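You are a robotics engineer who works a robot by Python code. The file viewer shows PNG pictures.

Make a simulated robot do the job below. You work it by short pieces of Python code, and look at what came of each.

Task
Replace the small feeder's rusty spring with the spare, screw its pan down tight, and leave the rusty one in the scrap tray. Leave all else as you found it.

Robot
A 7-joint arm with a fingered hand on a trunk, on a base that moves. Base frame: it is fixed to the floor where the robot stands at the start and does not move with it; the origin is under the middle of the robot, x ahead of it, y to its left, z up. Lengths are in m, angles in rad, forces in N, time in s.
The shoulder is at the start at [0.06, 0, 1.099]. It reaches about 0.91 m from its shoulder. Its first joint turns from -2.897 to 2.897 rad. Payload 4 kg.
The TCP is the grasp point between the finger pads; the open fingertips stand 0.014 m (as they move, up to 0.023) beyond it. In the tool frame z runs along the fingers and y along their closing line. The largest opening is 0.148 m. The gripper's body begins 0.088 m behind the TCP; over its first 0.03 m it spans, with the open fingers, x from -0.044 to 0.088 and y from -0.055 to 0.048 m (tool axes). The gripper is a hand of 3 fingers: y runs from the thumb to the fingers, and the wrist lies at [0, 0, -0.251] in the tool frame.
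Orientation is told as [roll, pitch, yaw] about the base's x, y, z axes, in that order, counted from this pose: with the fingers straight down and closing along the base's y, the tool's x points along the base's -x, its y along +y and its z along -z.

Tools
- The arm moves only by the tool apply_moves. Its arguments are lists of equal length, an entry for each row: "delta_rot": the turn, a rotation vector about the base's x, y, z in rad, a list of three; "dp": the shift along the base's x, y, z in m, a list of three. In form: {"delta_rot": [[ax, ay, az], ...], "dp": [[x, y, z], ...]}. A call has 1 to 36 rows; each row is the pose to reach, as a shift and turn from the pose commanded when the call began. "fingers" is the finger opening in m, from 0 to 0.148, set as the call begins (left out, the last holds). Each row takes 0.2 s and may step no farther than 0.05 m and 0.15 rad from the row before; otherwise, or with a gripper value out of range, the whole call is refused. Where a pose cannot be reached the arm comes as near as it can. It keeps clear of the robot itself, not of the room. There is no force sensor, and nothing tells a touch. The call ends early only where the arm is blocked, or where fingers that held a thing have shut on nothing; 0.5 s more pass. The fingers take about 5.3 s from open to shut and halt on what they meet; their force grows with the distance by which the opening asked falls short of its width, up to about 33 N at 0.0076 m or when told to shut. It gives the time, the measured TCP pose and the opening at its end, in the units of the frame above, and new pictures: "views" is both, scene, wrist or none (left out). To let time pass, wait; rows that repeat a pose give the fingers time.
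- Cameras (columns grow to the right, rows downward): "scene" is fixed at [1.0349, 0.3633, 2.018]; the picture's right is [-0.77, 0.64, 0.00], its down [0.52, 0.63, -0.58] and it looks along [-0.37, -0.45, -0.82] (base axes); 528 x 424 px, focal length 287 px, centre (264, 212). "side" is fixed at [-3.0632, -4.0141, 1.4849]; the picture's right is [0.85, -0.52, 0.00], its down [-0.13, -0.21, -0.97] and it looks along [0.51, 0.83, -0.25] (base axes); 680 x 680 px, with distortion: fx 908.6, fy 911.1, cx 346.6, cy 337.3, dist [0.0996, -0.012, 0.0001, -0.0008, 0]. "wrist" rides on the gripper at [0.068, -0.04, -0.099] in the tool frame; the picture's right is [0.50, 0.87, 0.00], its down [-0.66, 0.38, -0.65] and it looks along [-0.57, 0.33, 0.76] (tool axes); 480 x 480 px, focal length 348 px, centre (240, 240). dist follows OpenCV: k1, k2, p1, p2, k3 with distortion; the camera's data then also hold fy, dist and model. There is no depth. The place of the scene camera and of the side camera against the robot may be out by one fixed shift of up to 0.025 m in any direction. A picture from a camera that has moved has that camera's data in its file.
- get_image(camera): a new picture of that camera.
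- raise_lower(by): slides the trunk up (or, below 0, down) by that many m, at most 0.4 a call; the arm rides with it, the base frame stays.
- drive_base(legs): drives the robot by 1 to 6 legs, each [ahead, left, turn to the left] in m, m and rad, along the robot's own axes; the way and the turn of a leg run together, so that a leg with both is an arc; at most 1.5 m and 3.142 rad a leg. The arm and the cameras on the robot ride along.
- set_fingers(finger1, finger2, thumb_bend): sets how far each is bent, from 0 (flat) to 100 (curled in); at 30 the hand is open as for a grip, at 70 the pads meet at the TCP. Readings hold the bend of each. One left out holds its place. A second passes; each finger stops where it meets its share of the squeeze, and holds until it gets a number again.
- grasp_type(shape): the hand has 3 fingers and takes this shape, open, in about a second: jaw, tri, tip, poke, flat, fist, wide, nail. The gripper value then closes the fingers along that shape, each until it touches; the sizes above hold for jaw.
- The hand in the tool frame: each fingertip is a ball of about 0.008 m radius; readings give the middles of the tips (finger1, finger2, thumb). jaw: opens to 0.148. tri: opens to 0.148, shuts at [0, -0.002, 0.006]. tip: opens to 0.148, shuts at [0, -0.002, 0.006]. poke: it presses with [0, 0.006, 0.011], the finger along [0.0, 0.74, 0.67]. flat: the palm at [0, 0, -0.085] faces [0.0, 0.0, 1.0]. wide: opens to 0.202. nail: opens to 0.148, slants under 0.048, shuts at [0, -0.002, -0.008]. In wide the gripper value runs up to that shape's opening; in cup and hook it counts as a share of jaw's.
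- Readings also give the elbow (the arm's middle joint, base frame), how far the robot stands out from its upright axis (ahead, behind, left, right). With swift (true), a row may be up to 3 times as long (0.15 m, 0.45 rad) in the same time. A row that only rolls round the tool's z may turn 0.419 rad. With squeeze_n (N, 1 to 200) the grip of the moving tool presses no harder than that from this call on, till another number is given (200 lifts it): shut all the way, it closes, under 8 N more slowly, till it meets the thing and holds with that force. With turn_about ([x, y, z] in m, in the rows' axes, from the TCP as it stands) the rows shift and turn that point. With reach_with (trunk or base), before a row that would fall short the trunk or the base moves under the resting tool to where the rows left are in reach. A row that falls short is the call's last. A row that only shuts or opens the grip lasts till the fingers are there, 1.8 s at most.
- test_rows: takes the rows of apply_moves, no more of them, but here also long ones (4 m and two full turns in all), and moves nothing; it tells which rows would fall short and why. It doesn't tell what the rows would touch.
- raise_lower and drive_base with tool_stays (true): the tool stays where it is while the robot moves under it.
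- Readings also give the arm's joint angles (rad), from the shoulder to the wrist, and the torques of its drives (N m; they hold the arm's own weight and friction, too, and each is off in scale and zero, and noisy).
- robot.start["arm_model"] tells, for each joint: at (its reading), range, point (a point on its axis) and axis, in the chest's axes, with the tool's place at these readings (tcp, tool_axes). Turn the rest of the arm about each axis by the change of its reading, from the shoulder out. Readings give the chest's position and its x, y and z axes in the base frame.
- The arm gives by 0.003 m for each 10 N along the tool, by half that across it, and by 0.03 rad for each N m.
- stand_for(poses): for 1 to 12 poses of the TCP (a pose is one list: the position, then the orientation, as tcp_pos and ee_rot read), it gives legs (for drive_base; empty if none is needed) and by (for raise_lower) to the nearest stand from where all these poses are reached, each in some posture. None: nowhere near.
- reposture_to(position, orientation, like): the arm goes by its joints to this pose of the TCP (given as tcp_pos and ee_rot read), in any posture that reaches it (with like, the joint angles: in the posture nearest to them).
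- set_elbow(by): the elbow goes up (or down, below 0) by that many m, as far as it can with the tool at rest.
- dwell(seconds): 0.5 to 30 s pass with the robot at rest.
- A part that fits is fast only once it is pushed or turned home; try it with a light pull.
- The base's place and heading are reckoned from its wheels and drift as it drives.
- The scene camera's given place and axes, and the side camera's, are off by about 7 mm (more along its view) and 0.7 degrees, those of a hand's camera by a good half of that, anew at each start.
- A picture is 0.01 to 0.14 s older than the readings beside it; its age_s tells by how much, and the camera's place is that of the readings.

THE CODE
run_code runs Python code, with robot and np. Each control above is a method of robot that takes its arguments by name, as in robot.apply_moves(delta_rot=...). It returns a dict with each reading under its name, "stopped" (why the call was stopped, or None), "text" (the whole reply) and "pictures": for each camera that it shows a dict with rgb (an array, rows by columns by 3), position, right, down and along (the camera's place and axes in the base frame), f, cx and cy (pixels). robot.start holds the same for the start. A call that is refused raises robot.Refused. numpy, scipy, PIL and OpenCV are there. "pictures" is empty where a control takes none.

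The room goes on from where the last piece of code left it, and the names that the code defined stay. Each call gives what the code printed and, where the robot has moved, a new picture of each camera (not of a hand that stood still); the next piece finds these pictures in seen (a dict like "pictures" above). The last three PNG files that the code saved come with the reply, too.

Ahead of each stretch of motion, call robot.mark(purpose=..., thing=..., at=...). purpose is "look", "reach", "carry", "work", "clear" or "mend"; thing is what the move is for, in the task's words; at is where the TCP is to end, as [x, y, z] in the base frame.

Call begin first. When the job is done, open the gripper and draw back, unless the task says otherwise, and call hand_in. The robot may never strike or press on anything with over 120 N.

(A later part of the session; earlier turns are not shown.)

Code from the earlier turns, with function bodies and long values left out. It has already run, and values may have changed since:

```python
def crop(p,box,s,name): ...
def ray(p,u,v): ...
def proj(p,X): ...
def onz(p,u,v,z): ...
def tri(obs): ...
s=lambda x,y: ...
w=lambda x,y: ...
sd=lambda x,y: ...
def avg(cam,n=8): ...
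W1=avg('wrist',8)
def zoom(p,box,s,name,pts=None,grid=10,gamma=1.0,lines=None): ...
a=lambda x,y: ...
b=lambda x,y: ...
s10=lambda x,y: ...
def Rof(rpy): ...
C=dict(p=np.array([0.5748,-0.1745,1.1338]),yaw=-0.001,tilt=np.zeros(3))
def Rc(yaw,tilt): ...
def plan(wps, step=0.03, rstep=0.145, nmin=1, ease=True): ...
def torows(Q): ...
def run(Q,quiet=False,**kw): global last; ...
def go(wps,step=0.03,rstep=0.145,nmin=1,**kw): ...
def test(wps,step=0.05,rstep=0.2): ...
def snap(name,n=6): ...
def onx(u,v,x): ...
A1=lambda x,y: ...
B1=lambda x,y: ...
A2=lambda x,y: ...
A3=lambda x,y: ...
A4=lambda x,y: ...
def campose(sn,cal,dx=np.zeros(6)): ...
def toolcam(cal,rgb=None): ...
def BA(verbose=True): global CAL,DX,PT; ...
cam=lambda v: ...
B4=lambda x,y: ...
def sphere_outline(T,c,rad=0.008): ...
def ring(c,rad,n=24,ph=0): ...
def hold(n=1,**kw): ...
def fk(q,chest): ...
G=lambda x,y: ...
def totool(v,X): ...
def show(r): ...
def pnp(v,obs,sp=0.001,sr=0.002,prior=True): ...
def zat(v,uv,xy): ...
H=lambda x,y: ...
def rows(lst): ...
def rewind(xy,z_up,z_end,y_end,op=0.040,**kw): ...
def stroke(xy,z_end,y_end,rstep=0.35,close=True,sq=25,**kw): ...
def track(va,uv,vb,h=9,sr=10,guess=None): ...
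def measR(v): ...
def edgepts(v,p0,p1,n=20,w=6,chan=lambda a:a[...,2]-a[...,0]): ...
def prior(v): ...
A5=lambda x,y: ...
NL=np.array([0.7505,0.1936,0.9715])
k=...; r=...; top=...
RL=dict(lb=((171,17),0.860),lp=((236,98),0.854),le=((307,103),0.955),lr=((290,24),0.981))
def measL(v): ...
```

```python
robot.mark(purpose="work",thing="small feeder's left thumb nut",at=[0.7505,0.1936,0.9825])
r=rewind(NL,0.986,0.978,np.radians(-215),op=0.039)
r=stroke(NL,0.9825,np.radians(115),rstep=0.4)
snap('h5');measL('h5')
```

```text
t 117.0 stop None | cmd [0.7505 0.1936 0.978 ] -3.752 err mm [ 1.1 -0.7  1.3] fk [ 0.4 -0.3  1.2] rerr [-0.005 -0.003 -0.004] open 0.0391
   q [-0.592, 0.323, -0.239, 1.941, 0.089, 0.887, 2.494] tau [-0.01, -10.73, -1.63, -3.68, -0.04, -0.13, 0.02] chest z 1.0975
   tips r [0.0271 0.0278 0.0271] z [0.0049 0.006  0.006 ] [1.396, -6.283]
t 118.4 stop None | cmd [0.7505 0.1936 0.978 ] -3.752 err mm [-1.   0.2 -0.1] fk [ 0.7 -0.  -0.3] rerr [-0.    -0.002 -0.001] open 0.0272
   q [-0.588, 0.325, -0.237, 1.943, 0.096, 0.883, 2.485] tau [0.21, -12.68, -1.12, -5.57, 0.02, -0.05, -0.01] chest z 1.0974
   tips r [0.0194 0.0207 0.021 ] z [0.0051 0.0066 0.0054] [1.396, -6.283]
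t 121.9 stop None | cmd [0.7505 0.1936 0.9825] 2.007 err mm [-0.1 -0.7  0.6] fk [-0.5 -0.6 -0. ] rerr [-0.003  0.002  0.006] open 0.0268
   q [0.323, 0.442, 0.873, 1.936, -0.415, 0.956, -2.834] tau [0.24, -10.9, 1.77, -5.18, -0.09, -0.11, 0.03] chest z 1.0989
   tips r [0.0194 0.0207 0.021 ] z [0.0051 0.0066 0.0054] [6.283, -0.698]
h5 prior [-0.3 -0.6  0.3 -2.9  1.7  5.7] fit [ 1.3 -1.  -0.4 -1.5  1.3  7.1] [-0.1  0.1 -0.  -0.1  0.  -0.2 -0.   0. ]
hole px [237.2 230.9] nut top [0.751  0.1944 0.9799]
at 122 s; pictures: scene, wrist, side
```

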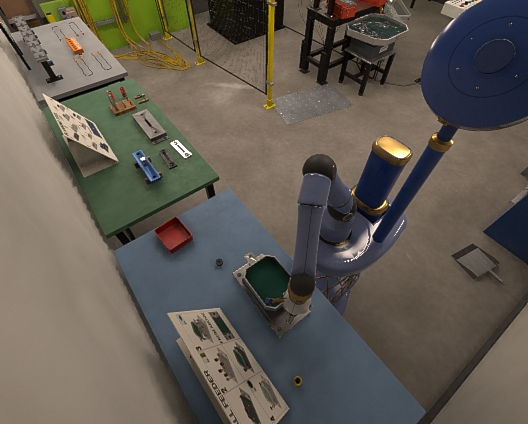

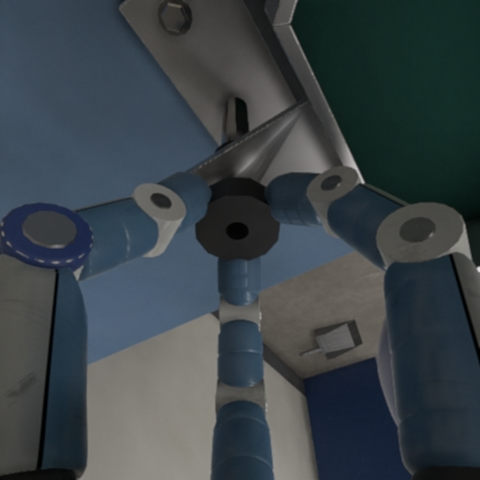

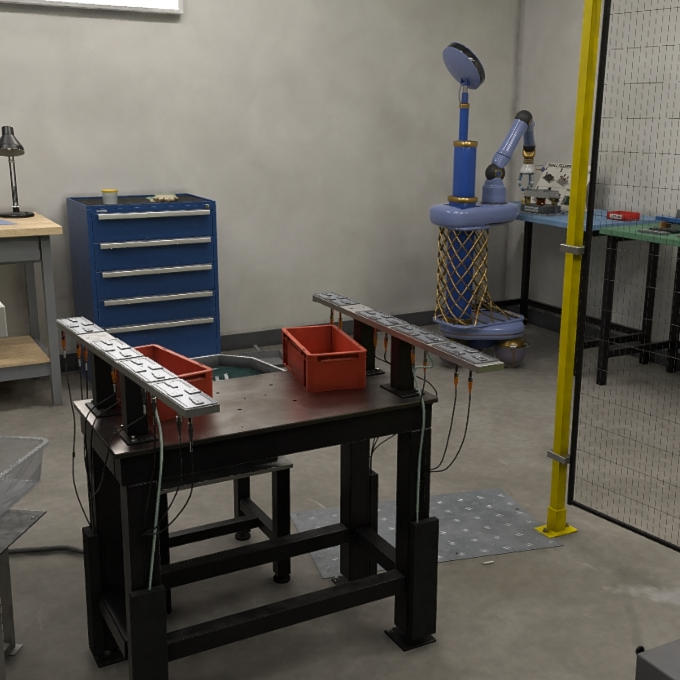

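```python
PL=np.array([0.72,0.35,0.8685])
robot.mark(purpose="carry",thing="small feeder's left thumb nut",at=PL.tolist())
r=go([([0.7505,0.1936,1.005],)],step=0.008)
snap('l2');DX['l2']=prior('l2');zoom(cam('l2'),(150,90,330,290),5,'a.png',gamma=0.6)
if r['opening']>0.022 and abs(r['tcp_pos'][2]-1.005)<0.003:
    go([([0.735,0.28,1.005],1.6),([0.72,0.345,0.95],1.15),([0.72,0.35,0.886],np.radians(55))],step=0.028)
    go([(PL,)],step=0.005)
T=toolcam(CAL,W1['rgb'])
zoom(T,(0,70,120,330),4,'b.png',gamma=0.7,pts=sphere_outline(T,[0,-0.0821,0.0056]))
print(onx(-8,135,0.0085),onx(-28,222,0.0095))
```

```text
t 122.9 stop None | cmd [0.7505 0.1936 1.005 ] 2.007 err mm [-0.5 -2.4  0.1] fk [-0.4 -1.9  0.8] rerr [-0.004  0.     0.001] open 0.0269
   q [0.351, 0.4, 0.899, 1.908, -0.372, 1.011, -2.866] tau [0.81, -11.0, 1.88, -5.51, -0.03, -0.07, -0.01] chest z 1.0988
   tips r [0.0194 0.0207 0.021 ] z [0.0051 0.0066 0.0054] [6.283, -0.698]
t 125.2 stop None | cmd [0.72  0.35  0.886] 0.96 err mm [ 1.5 -0.2  0.1] fk [ 0.1 -1.1  1.6] rerr [ 0.002  0.    -0.004] open 0.0268
   q [-0.323, 0.684, 0.532, 1.784, -0.461, 0.799, -1.443] tau [0.37, -16.01, 1.65, -4.01, -0.18, -0.12, 0.04] chest z 1.0988
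   tips r [0.0191 0.0207 0.021 ] z [0.0047 0.0066 0.0054] [5.585, -1.92]
t 126.5 stop None | cmd [0.72   0.35   0.8685] 0.96 err mm [ 0.6 -2.4  0.3] fk [ 0.7 -1.4  0.8] rerr [ 0.004 -0.002 -0.001] open 0.0265
   q [-0.337, 0.717, 0.511, 1.791, -0.485, 0.757, -1.429] tau [-0.05, -15.14, 1.74, -4.37, -0.14, 0.01, 0.03] chest z 1.0988
   tips r [0.0191 0.0205 0.0211] z [0.0047 0.0061 0.0064] [5.585, -1.92]
[ 0.0085 -0.0744 -0.0175] [ 0.0095 -0.0639 -0.0466]
at 126 s; pictures: scene, wrist, side, a.png, b.png
```

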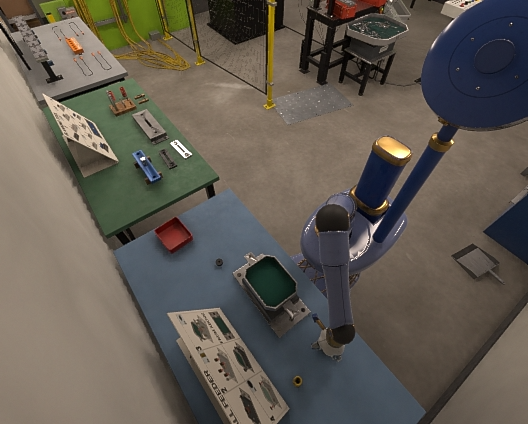

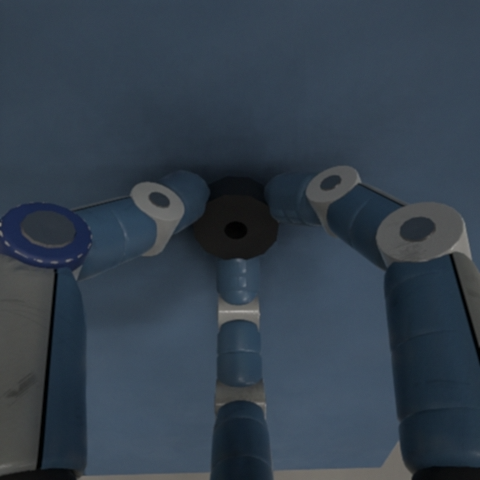

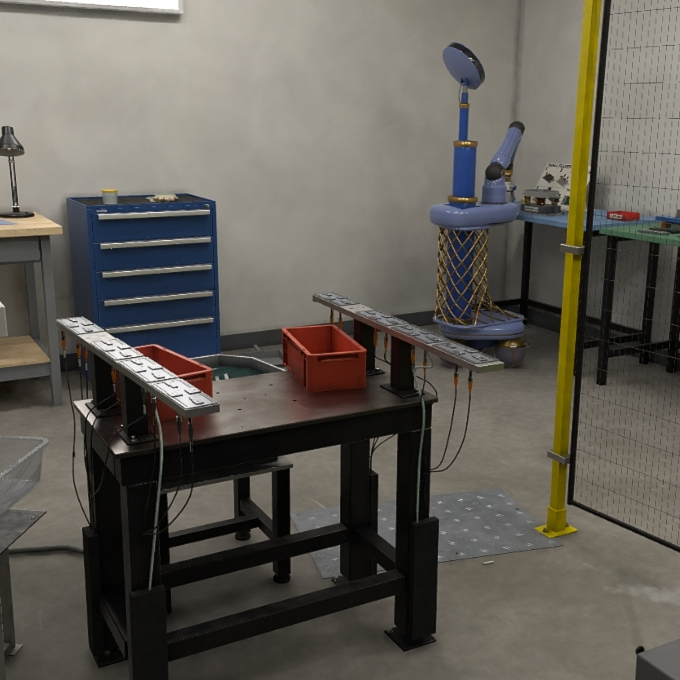

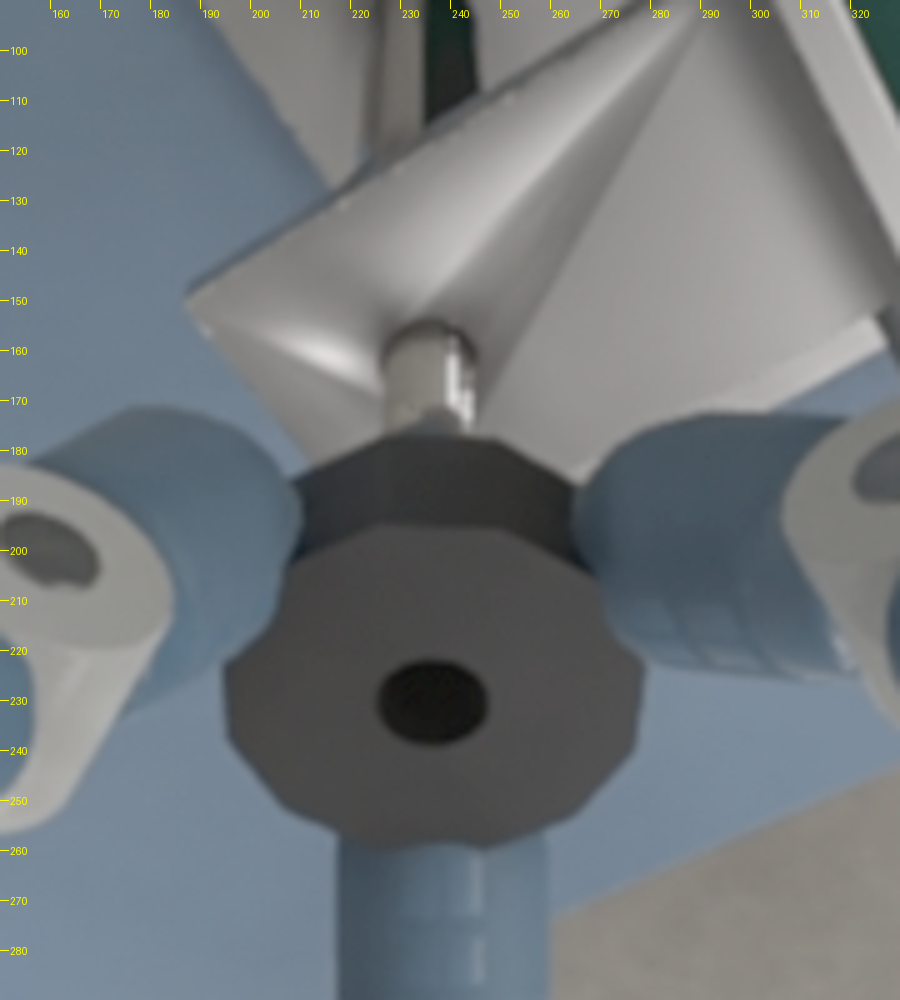

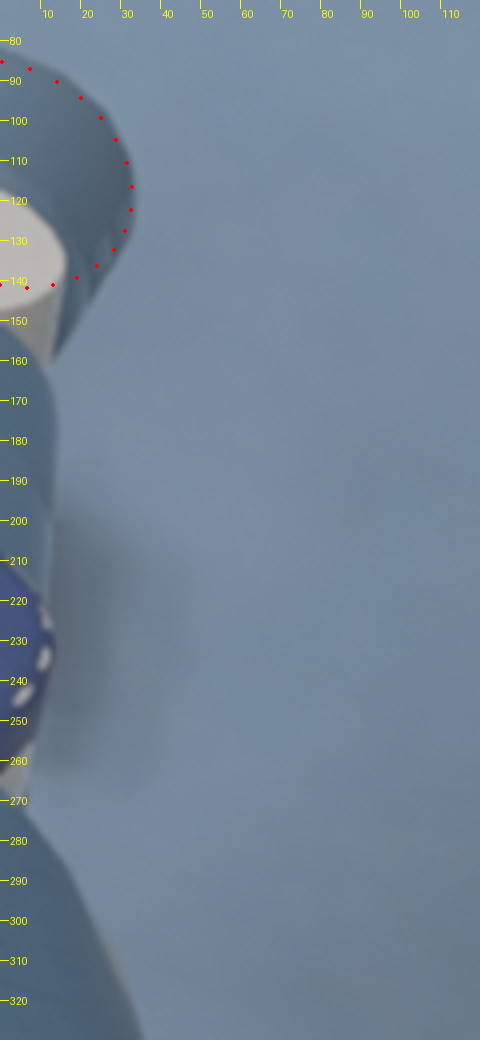

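```python
robot.mark(purpose="clear",thing="small feeder's left thumb nut",at=[0.72,0.35,0.9])
hold(1,fingers=0.042)
snap('p3');DX['p3']=prior('p3');zoom(cam('p3'),(150,120,330,290),5,'a.png',gamma=0.6)
SR=np.array([0.7387,-0.0769]);SL=np.array([0.7507,0.1939]);U=(SL-SR)/np.linalg.norm(SL-SR);Wd=np.array([U[1],-U[0]]);FC=(SL+SR)/2;FY=np.arctan2(Wd[1],Wd[0]);print(FC,np.degrees(FY))
GP=FC+0.018*Wd;YP=FY-np.pi/2
robot.mark(purpose="reach",thing="small feeder's pan",at=[GP[0],GP[1],0.965])
go([([0.72,0.35,0.895],None),([0.725,0.33,0.99],0.3),([0.74,0.22,1.04],-0.5),(np.r_[GP,1.03],YP)],step=0.03)
last=robot.grasp_type(shape='wide');show(last)
snap('w6');DX['w6']=prior('w6');zoom(cam('w6'),(0,0,480,480),2,'b.png',gamma=0.7,grid=20)
crop(avg('side',8),(505,150,585,220),12,'c.png')
```

```text
t 127.6 stop None | cmd [0.72   0.35   0.8685] 0.96 err mm [ 0.6 -2.3  0.4] fk [ 0.4 -1.8  0.8] rerr [ 0.002 -0.001 -0.001] open 0.0413
   q [-0.337, 0.717, 0.511, 1.791, -0.485, 0.759, -1.429] tau [0.49, -15.27, 1.58, -4.01, -0.09, -0.07, 0.0] chest z 1.0988
   tips r [0.0291 0.0291 0.0288] z [0.0059 0.0067 0.0055] [5.585, -1.92]
[0.7447 0.0585] -2.537296333400632
t 132.8 stop None | cmd [0.7627 0.0577 1.03  ] -1.615 err mm [ 0.3 -0.1  2.2] fk [-0.1 -0.6  2.7] rerr [0.004 0.    0.002] open 0.0411
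   q [-0.019, 0.194, 0.031, 1.93, -0.002, 1.018, 0.093] tau [0.31, -11.21, -0.56, -5.05, -0.04, -0.13, 0.01] chest z 1.0988
   tips r [0.0291 0.0305 0.0288] z [0.0059 0.0055 0.0055] [2.967, -3.142]
t 133.7 stop None | cmd [0.7627 0.0577 1.03  ] -1.615 err mm [-0.8 -0.7  3. ] fk [-1.4 -0.7  1.6] rerr [0.004 0.002 0.002] open 0.1765
   q [-0.019, 0.194, 0.031, 1.934, -0.002, 1.016, 0.093] tau [0.34, -10.44, -0.44, -5.25, -0.07, -0.06, 0.02] chest z 1.0988
   tips r [0.1075 0.1095 0.1062] z [-0.0101 -0.0101 -0.0099] None
at 134 s; pictures: scene, wrist, side, a.png, b.png, c.png
```

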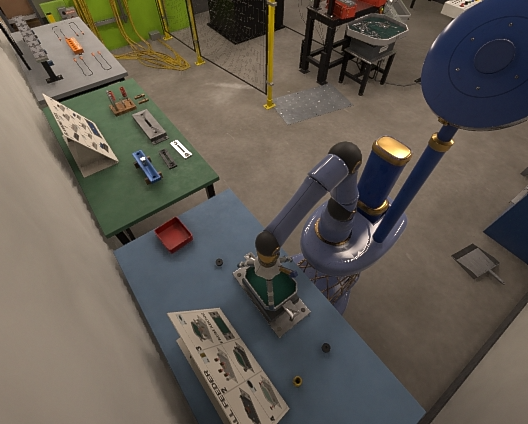

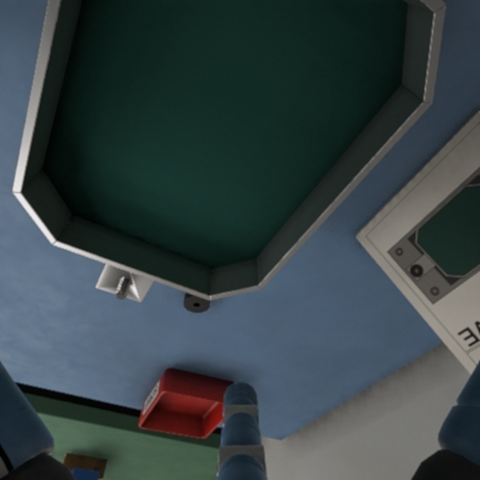

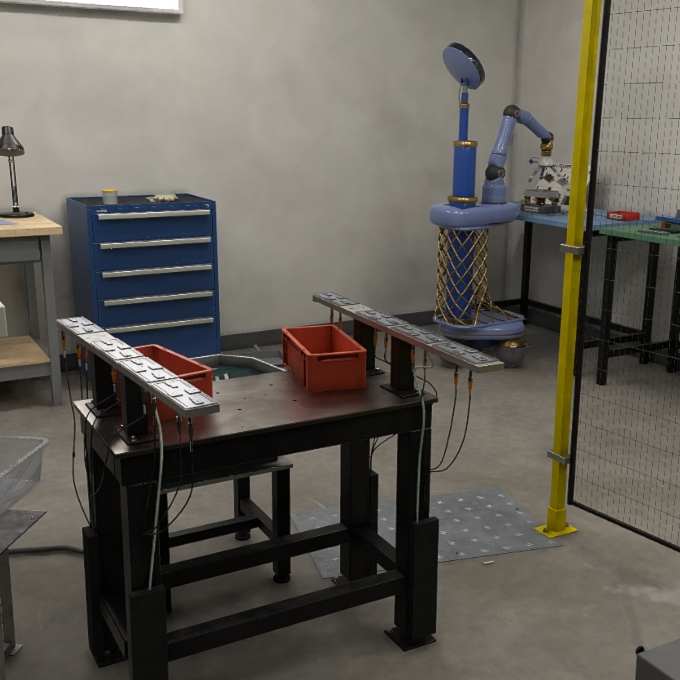

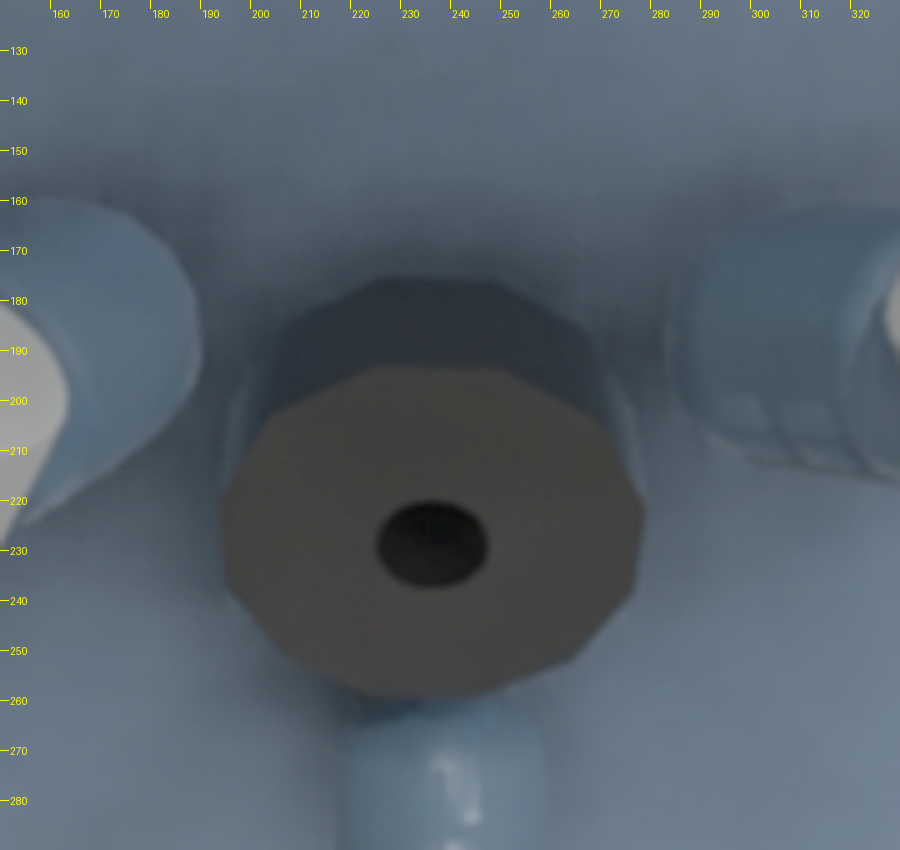

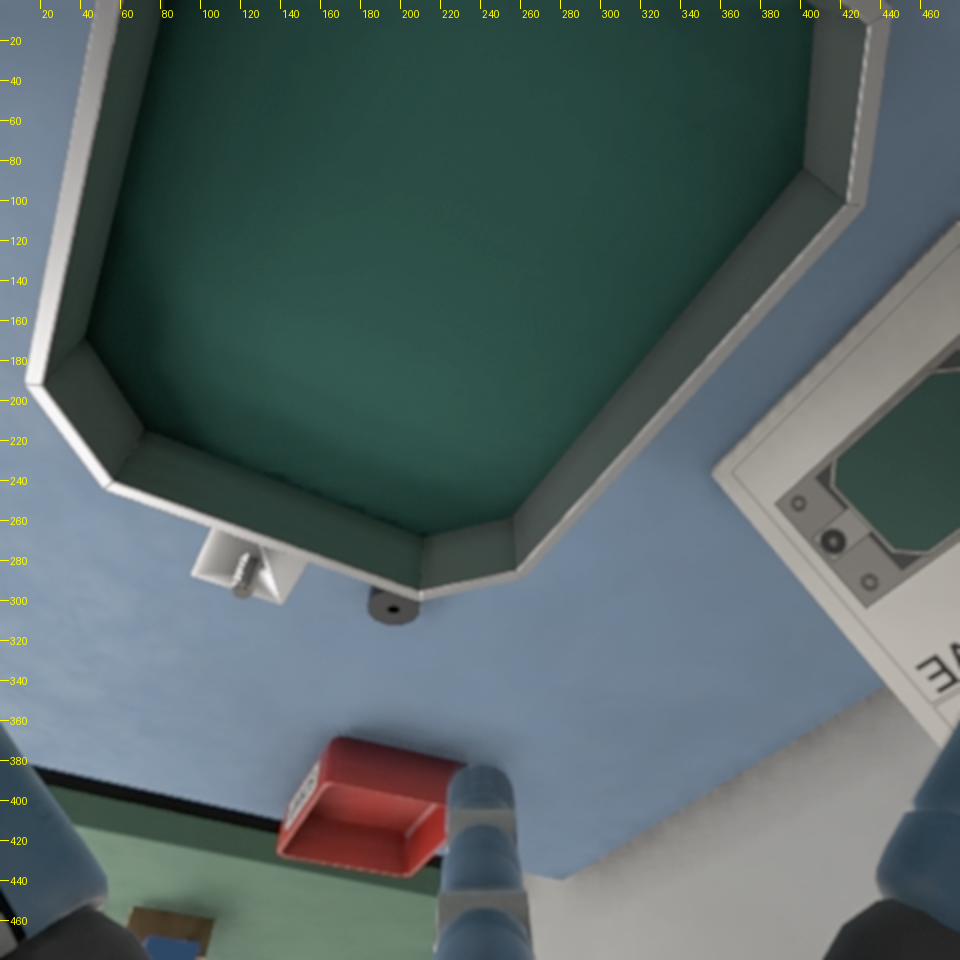

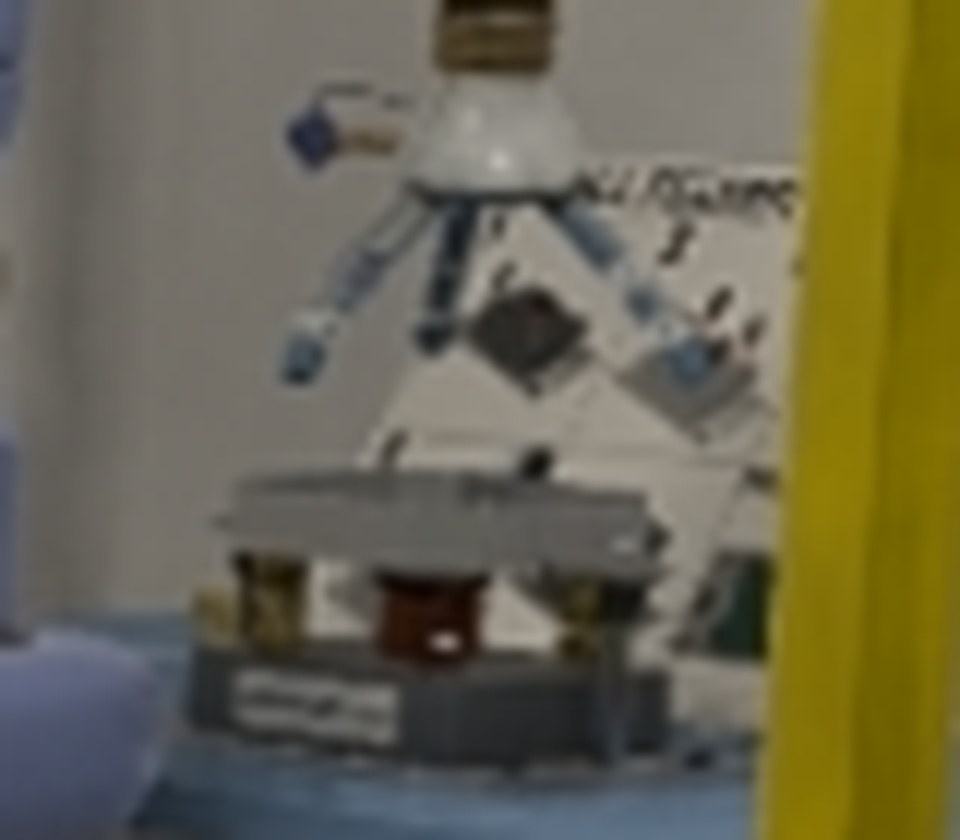

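```python
zoom(cam('w6'),(0,150,280,320),5,'a.png',gamma=0.6,grid=10)
zoom(cam('w6'),(360,0,480,130),6,'b.png',gamma=0.6,grid=10)
def uw(X): d=np.array(X)[:2]-FC;return np.array([d@U,d@Wd]).round(4)
for uv in [(13,192),(53,244),(211,300),(262,286),(432,103),(445,10),(22,192),(57,240),(210,296),(258,284),(423,101),(434,12)]: print(uv,uw(onz(cam('w6'),*uv,0.9812)))
for a_,b_ in [((22,192),(43,168)),((57,240),(72,215)),((210,296),(211,268)),((258,284),(257,259)),((423,101),(402,85))]: print(zat('w6',b_,onz(cam('w6'),*a_,0.9812)))
print(last['text'])
```

```text
(13, 192) [-0.0701 -0.0738]
(53, 244) [-0.0959 -0.0495]
(211, 300) [-0.0954  0.0502]
(262, 286) [-0.0674  0.0723]
(432, 103) [0.0651 0.0741]
(445, 10) [0.0904 0.0513]
(22, 192) [-0.0679 -0.0699]
(57, 240) [-0.0917 -0.0482]
(210, 296) [-0.0921  0.0478]
(258, 284) [-0.0671  0.0691]
(423, 101) [0.0638 0.0701]
(434, 12) [0.088  0.0483]
[ 0.6719 -0.0063  0.9563]
[ 0.6924 -0.031   0.9575]
[ 0.7878 -0.0359  0.9554]
[ 0.8111 -0.0114  0.9582]
[0.8175 0.1187 0.9577]
t: 133.7
tcp_pos: [0.7619, 0.057, 1.033]
ee_rot: [-0.001, 0.005, -1.612]
opening: 0.1765
shape: wide
bend: [6.0, 6.0, 28.0]
fingertips: [[0.0934, 0.0533, -0.0101], [-0.0945, 0.0553, -0.0101], [0.0009, -0.1062, -0.0099]]
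joint angles: [-0.019, 0.194, 0.031, 1.934, -0.002, 1.016, 0.093]
joint torques: [0.34, -10.44, -0.44, -5.25, -0.07, -0.06, 0.02]
elbow: [0.4693, 0.0419, 1.4209]
trunk travel left (down, up): [-0.534, 0.056]
robot x, y, heading: [0.3068, 0.0367, 0.001]
stands out: [0.524, 0.32, 0.328, 0.283]
chest position: [0.3078, 0.0376, 1.0988]
chest axes: [[1.0, -0.0008, -0.0001], [0.0008, 1.0, -0.0001], [0.0001, 0.0001, 1.0]]
at 134 s; pictures: a.png, b.png
```

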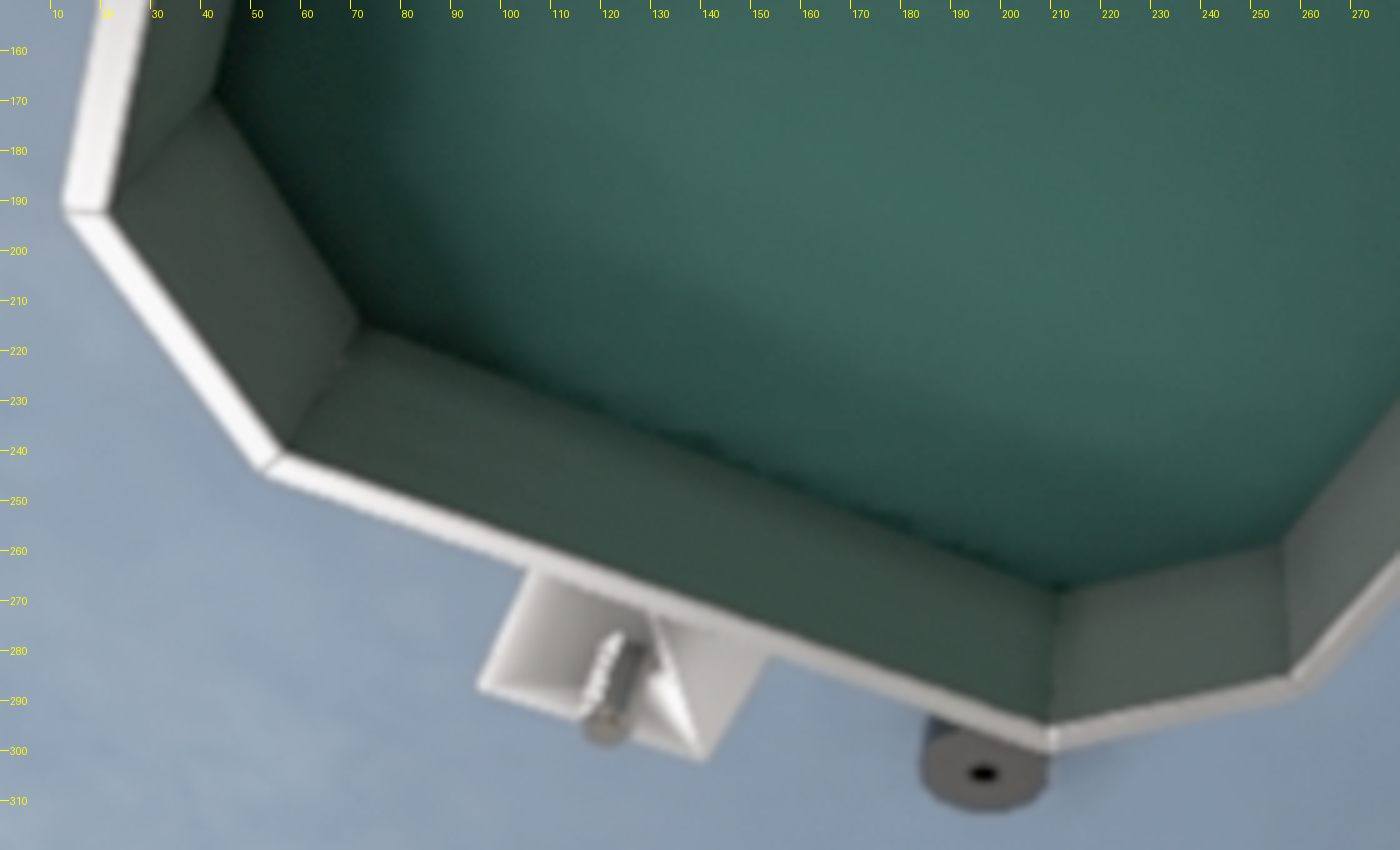

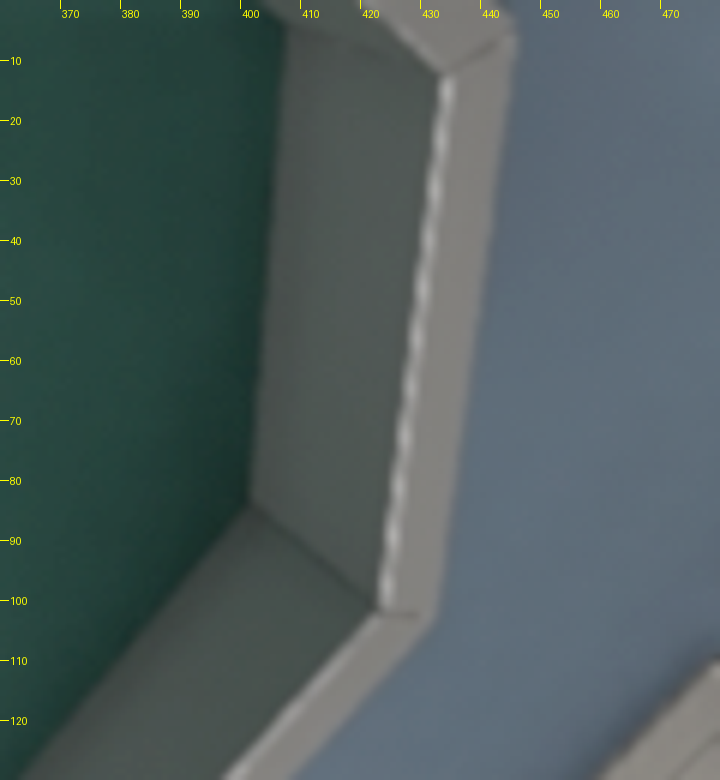

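```python
GP=FC+0.0175*Wd
robot.mark(purpose="reach",thing="small feeder's pan",at=[GP[0],GP[1],0.975])
r=go([(np.r_[GP,1.002],)],nmin=9,fingers=0.128)
f=np.array(r['fingertips']);print(r['bend'])
if np.hypot(f[:,0],f[:,1]).max()<0.0755:
    r=go([(np.r_[GP,0.969+f[:,2].mean()],)],step=0.009)
snap('w7');DX['w7']=prior('w7')
```

```text
t 135.9 stop None | cmd [0.7622 0.0577 1.002 ] -1.615 err mm [ 1.5 -0.2  0.9] fk [ 0.7 -0.6  1.5] rerr [0.005 0.    0.002] open 0.1266
   q [-0.019, 0.236, 0.031, 1.974, -0.003, 0.932, 0.093] tau [0.42, -11.33, -0.67, -4.86, -0.05, -0.09, 0.01] chest z 1.0988
   tips r [0.0706 0.0719 0.0726] z [0.0057 0.0058 0.0058] [3.84, -4.014]
[36.0, 36.0, 37.0]
t 137.1 stop None | cmd [0.7622 0.0577 0.9748] -1.615 err mm [-1.3 -1.6  0.2] fk [-0.5 -1.2  0.7] rerr [0.004 0.001 0.004] open 0.1265
   q [-0.019, 0.279, 0.03, 2.014, -0.005, 0.85, 0.091] tau [0.26, -11.9, -0.53, -4.56, -0.04, -0.1, 0.08] chest z 1.0988
   tips r [0.0706 0.0719 0.0726] z [0.0057 0.0058 0.0058] [3.84, -4.014]
at 137 s; pictures: scene, wrist, side
```

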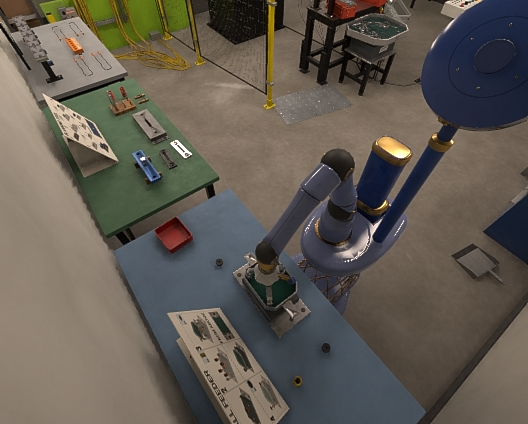

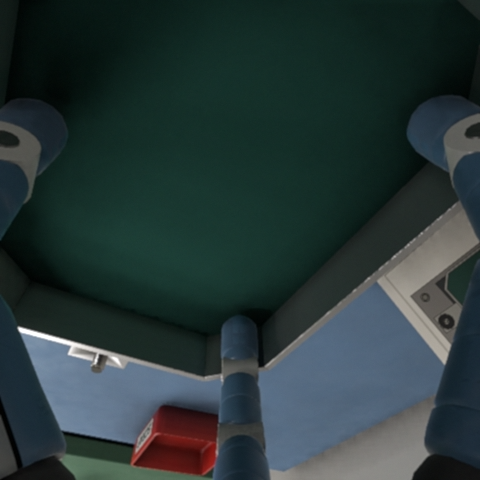

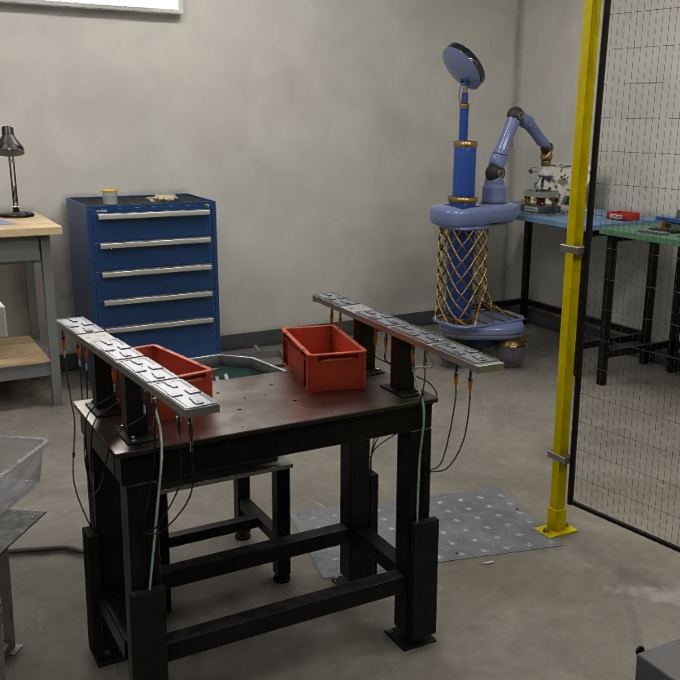

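```python
r=hold(1,fingers=0.160);print(r['bend'])
snap('w8');DX['w8']=prior('w8')
zoom(cam('w8'),(40,290,320,420),5,'a.png',gamma=0.6)
```

```text
t 142.6 stop None | cmd [0.7622 0.0577 0.9748] -1.615 err mm [-3.2 -1.4  2.1] fk [-5.6 -1.3  1.2] rerr [0.006 0.009 0.   ] open 0.1432
   q [-0.017, 0.276, 0.03, 2.018, -0.002, 0.857, 0.091] tau [0.96, -10.94, -0.7, -9.28, -0.35, -2.67, -0.14] chest z 1.0991
   tips r [0.0831 0.0829 0.0737] z [0.006  0.0049 0.0068] [3.84, -4.014]
[28.0, 30.0, 32.0]
at 143 s; pictures: scene, wrist, side, a.png
```

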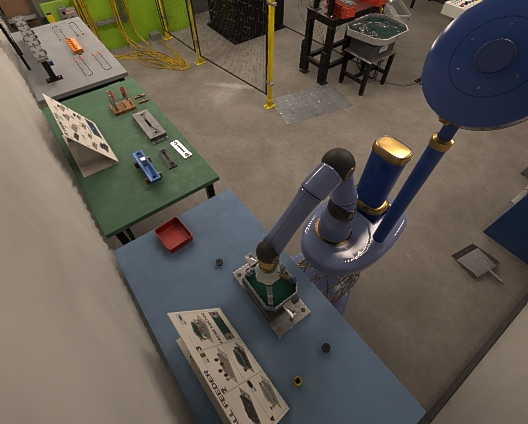

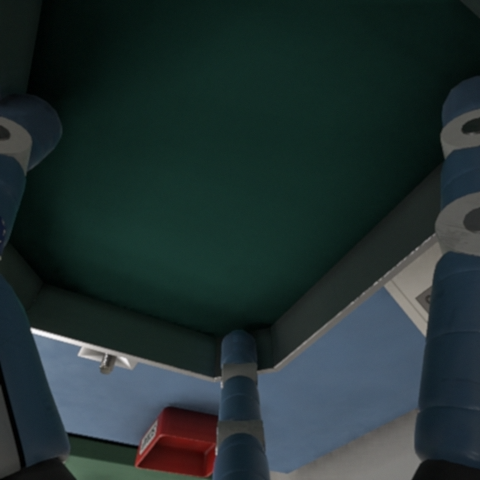

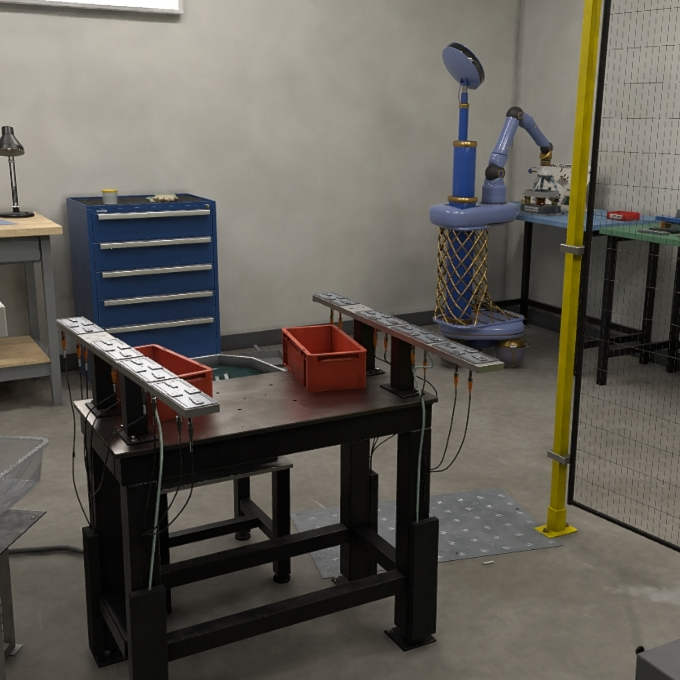

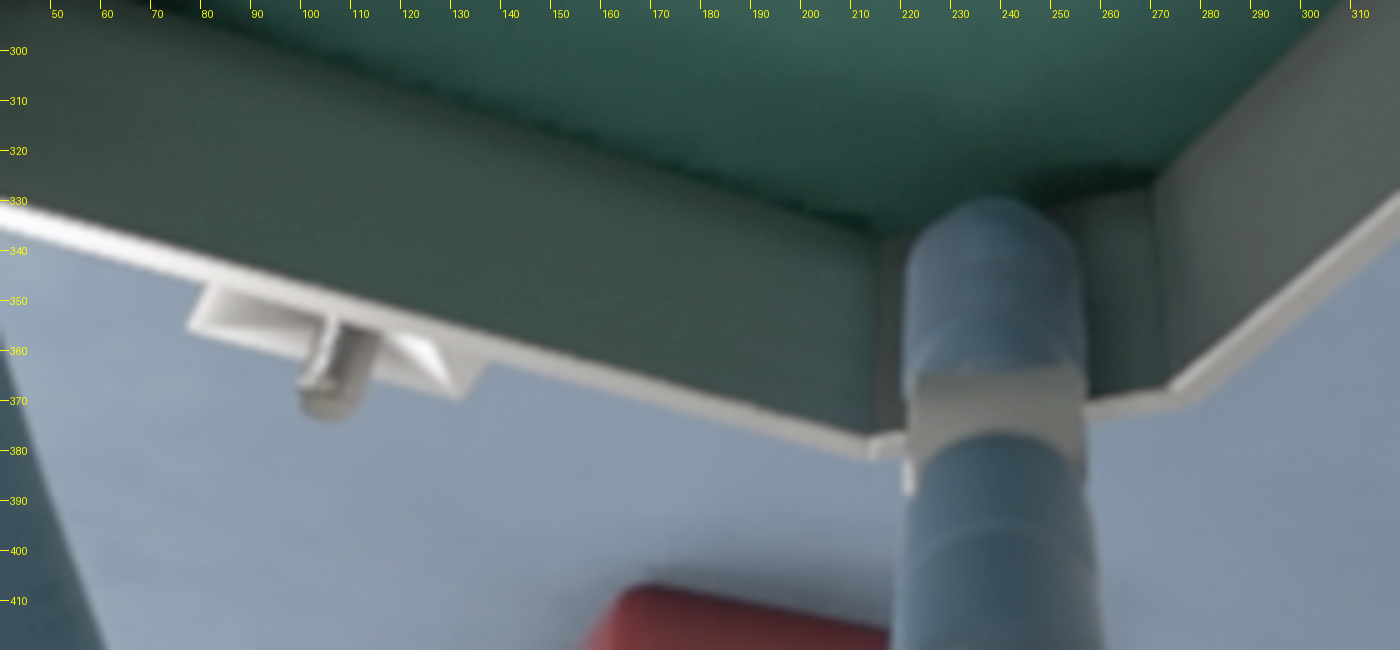

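```python
robot.mark(purpose="carry",thing="small feeder's pan",at=[0.70,-0.31,0.88])
r=go([(C['p']+[-0.006,0,0.001],)],nmin=2);print(r['bend'])
snap('w9');DX['w9']=prior('w9')
zoom(cam('w9'),(40,290,320,420),5,'a.png',gamma=0.6)
```

```text
t 143.9 stop None | cmd [0.7562 0.0577 0.9758] -1.615 err mm [ 0.  -0.2  0.5] fk [-0.1  0.   0.8] rerr [0.    0.008 0.009] open 0.1363
   q [-0.024, 0.267, 0.031, 2.026, -0.01, 0.857, 0.096] tau [1.78, -12.69, -1.74, -6.11, -0.69, -0.87, 0.06] chest z 1.0983
   tips r [0.0822 0.0838 0.0718] z [0.0009 0.0064 0.0068] [3.84, -4.014]
[30.0, 27.0, 33.0]
at 144 s; pictures: scene, wrist, side, a.png
```

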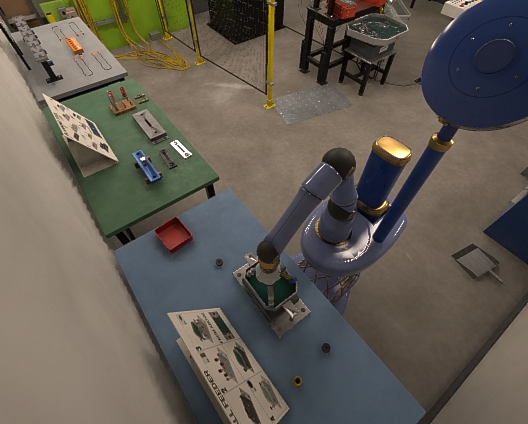

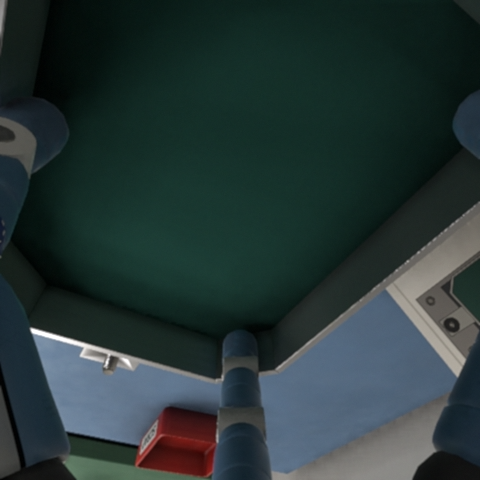

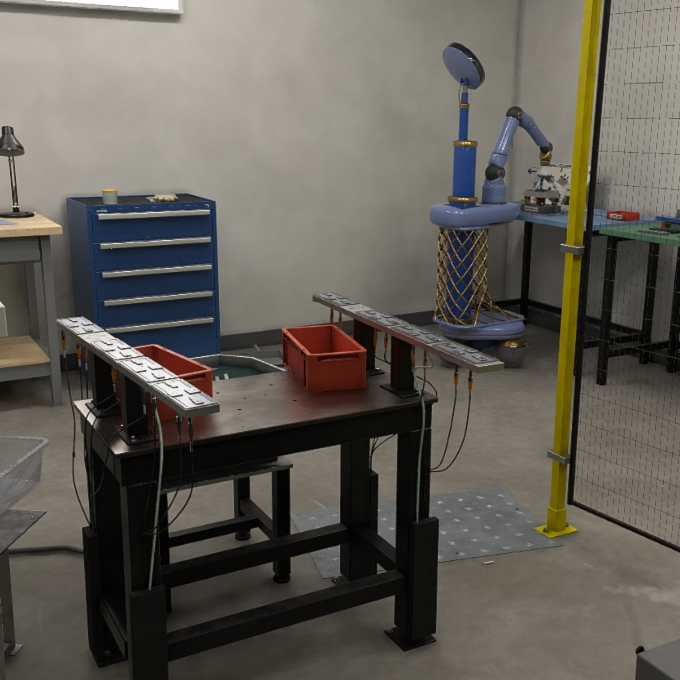

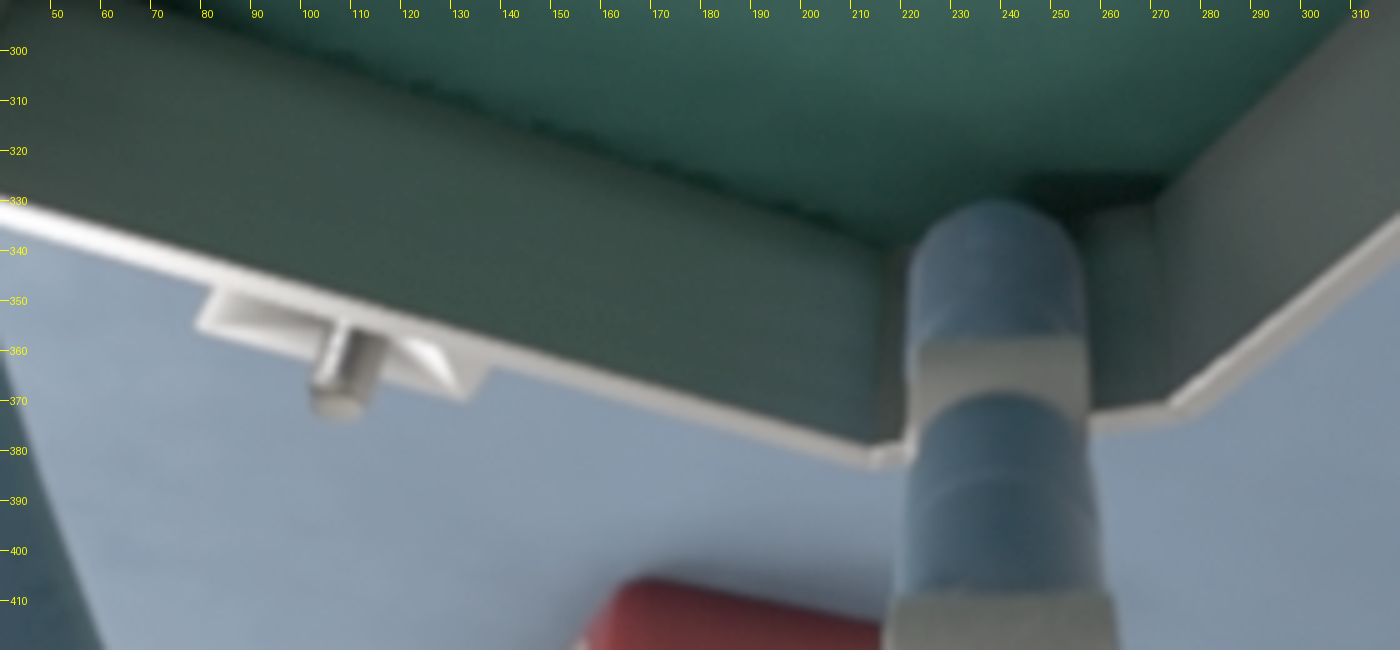

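```python
r=go([(C['p']+[-0.0005,0,0.010],)],step=0.0025);print(r['bend'])
snap('w10');DX['w10']=prior('w10')
zoom(cam('w10'),(40,290,320,420),5,'a.png',gamma=0.6)
crop(avg('side',8),(505,150,585,220),12,'c.png')
crop(avg('scene',8),(220,240,325,345),10,'b.png')
```

```text
t 147.7 stop None | cmd [0.7557 0.0577 0.9858] -1.615 err mm [-1.2 -0.  -3.1] fk [-1.1  0.3 -3.2] rerr [ 0.004  0.003 -0.003] open 0.1434
   q [-0.023, 0.25, 0.031, 2.028, -0.005, 0.867, 0.103] tau [0.78, -13.66, -1.19, -8.27, -0.55, -0.77, -0.22] chest z 1.0983
   tips r [0.0831 0.0847 0.0716] z [0.0055 0.0056 0.006 ] [3.84, -4.014]
[29.0, 27.0, 33.0]
at 149 s; pictures: scene, wrist, side, a.png, c.png, b.png
```

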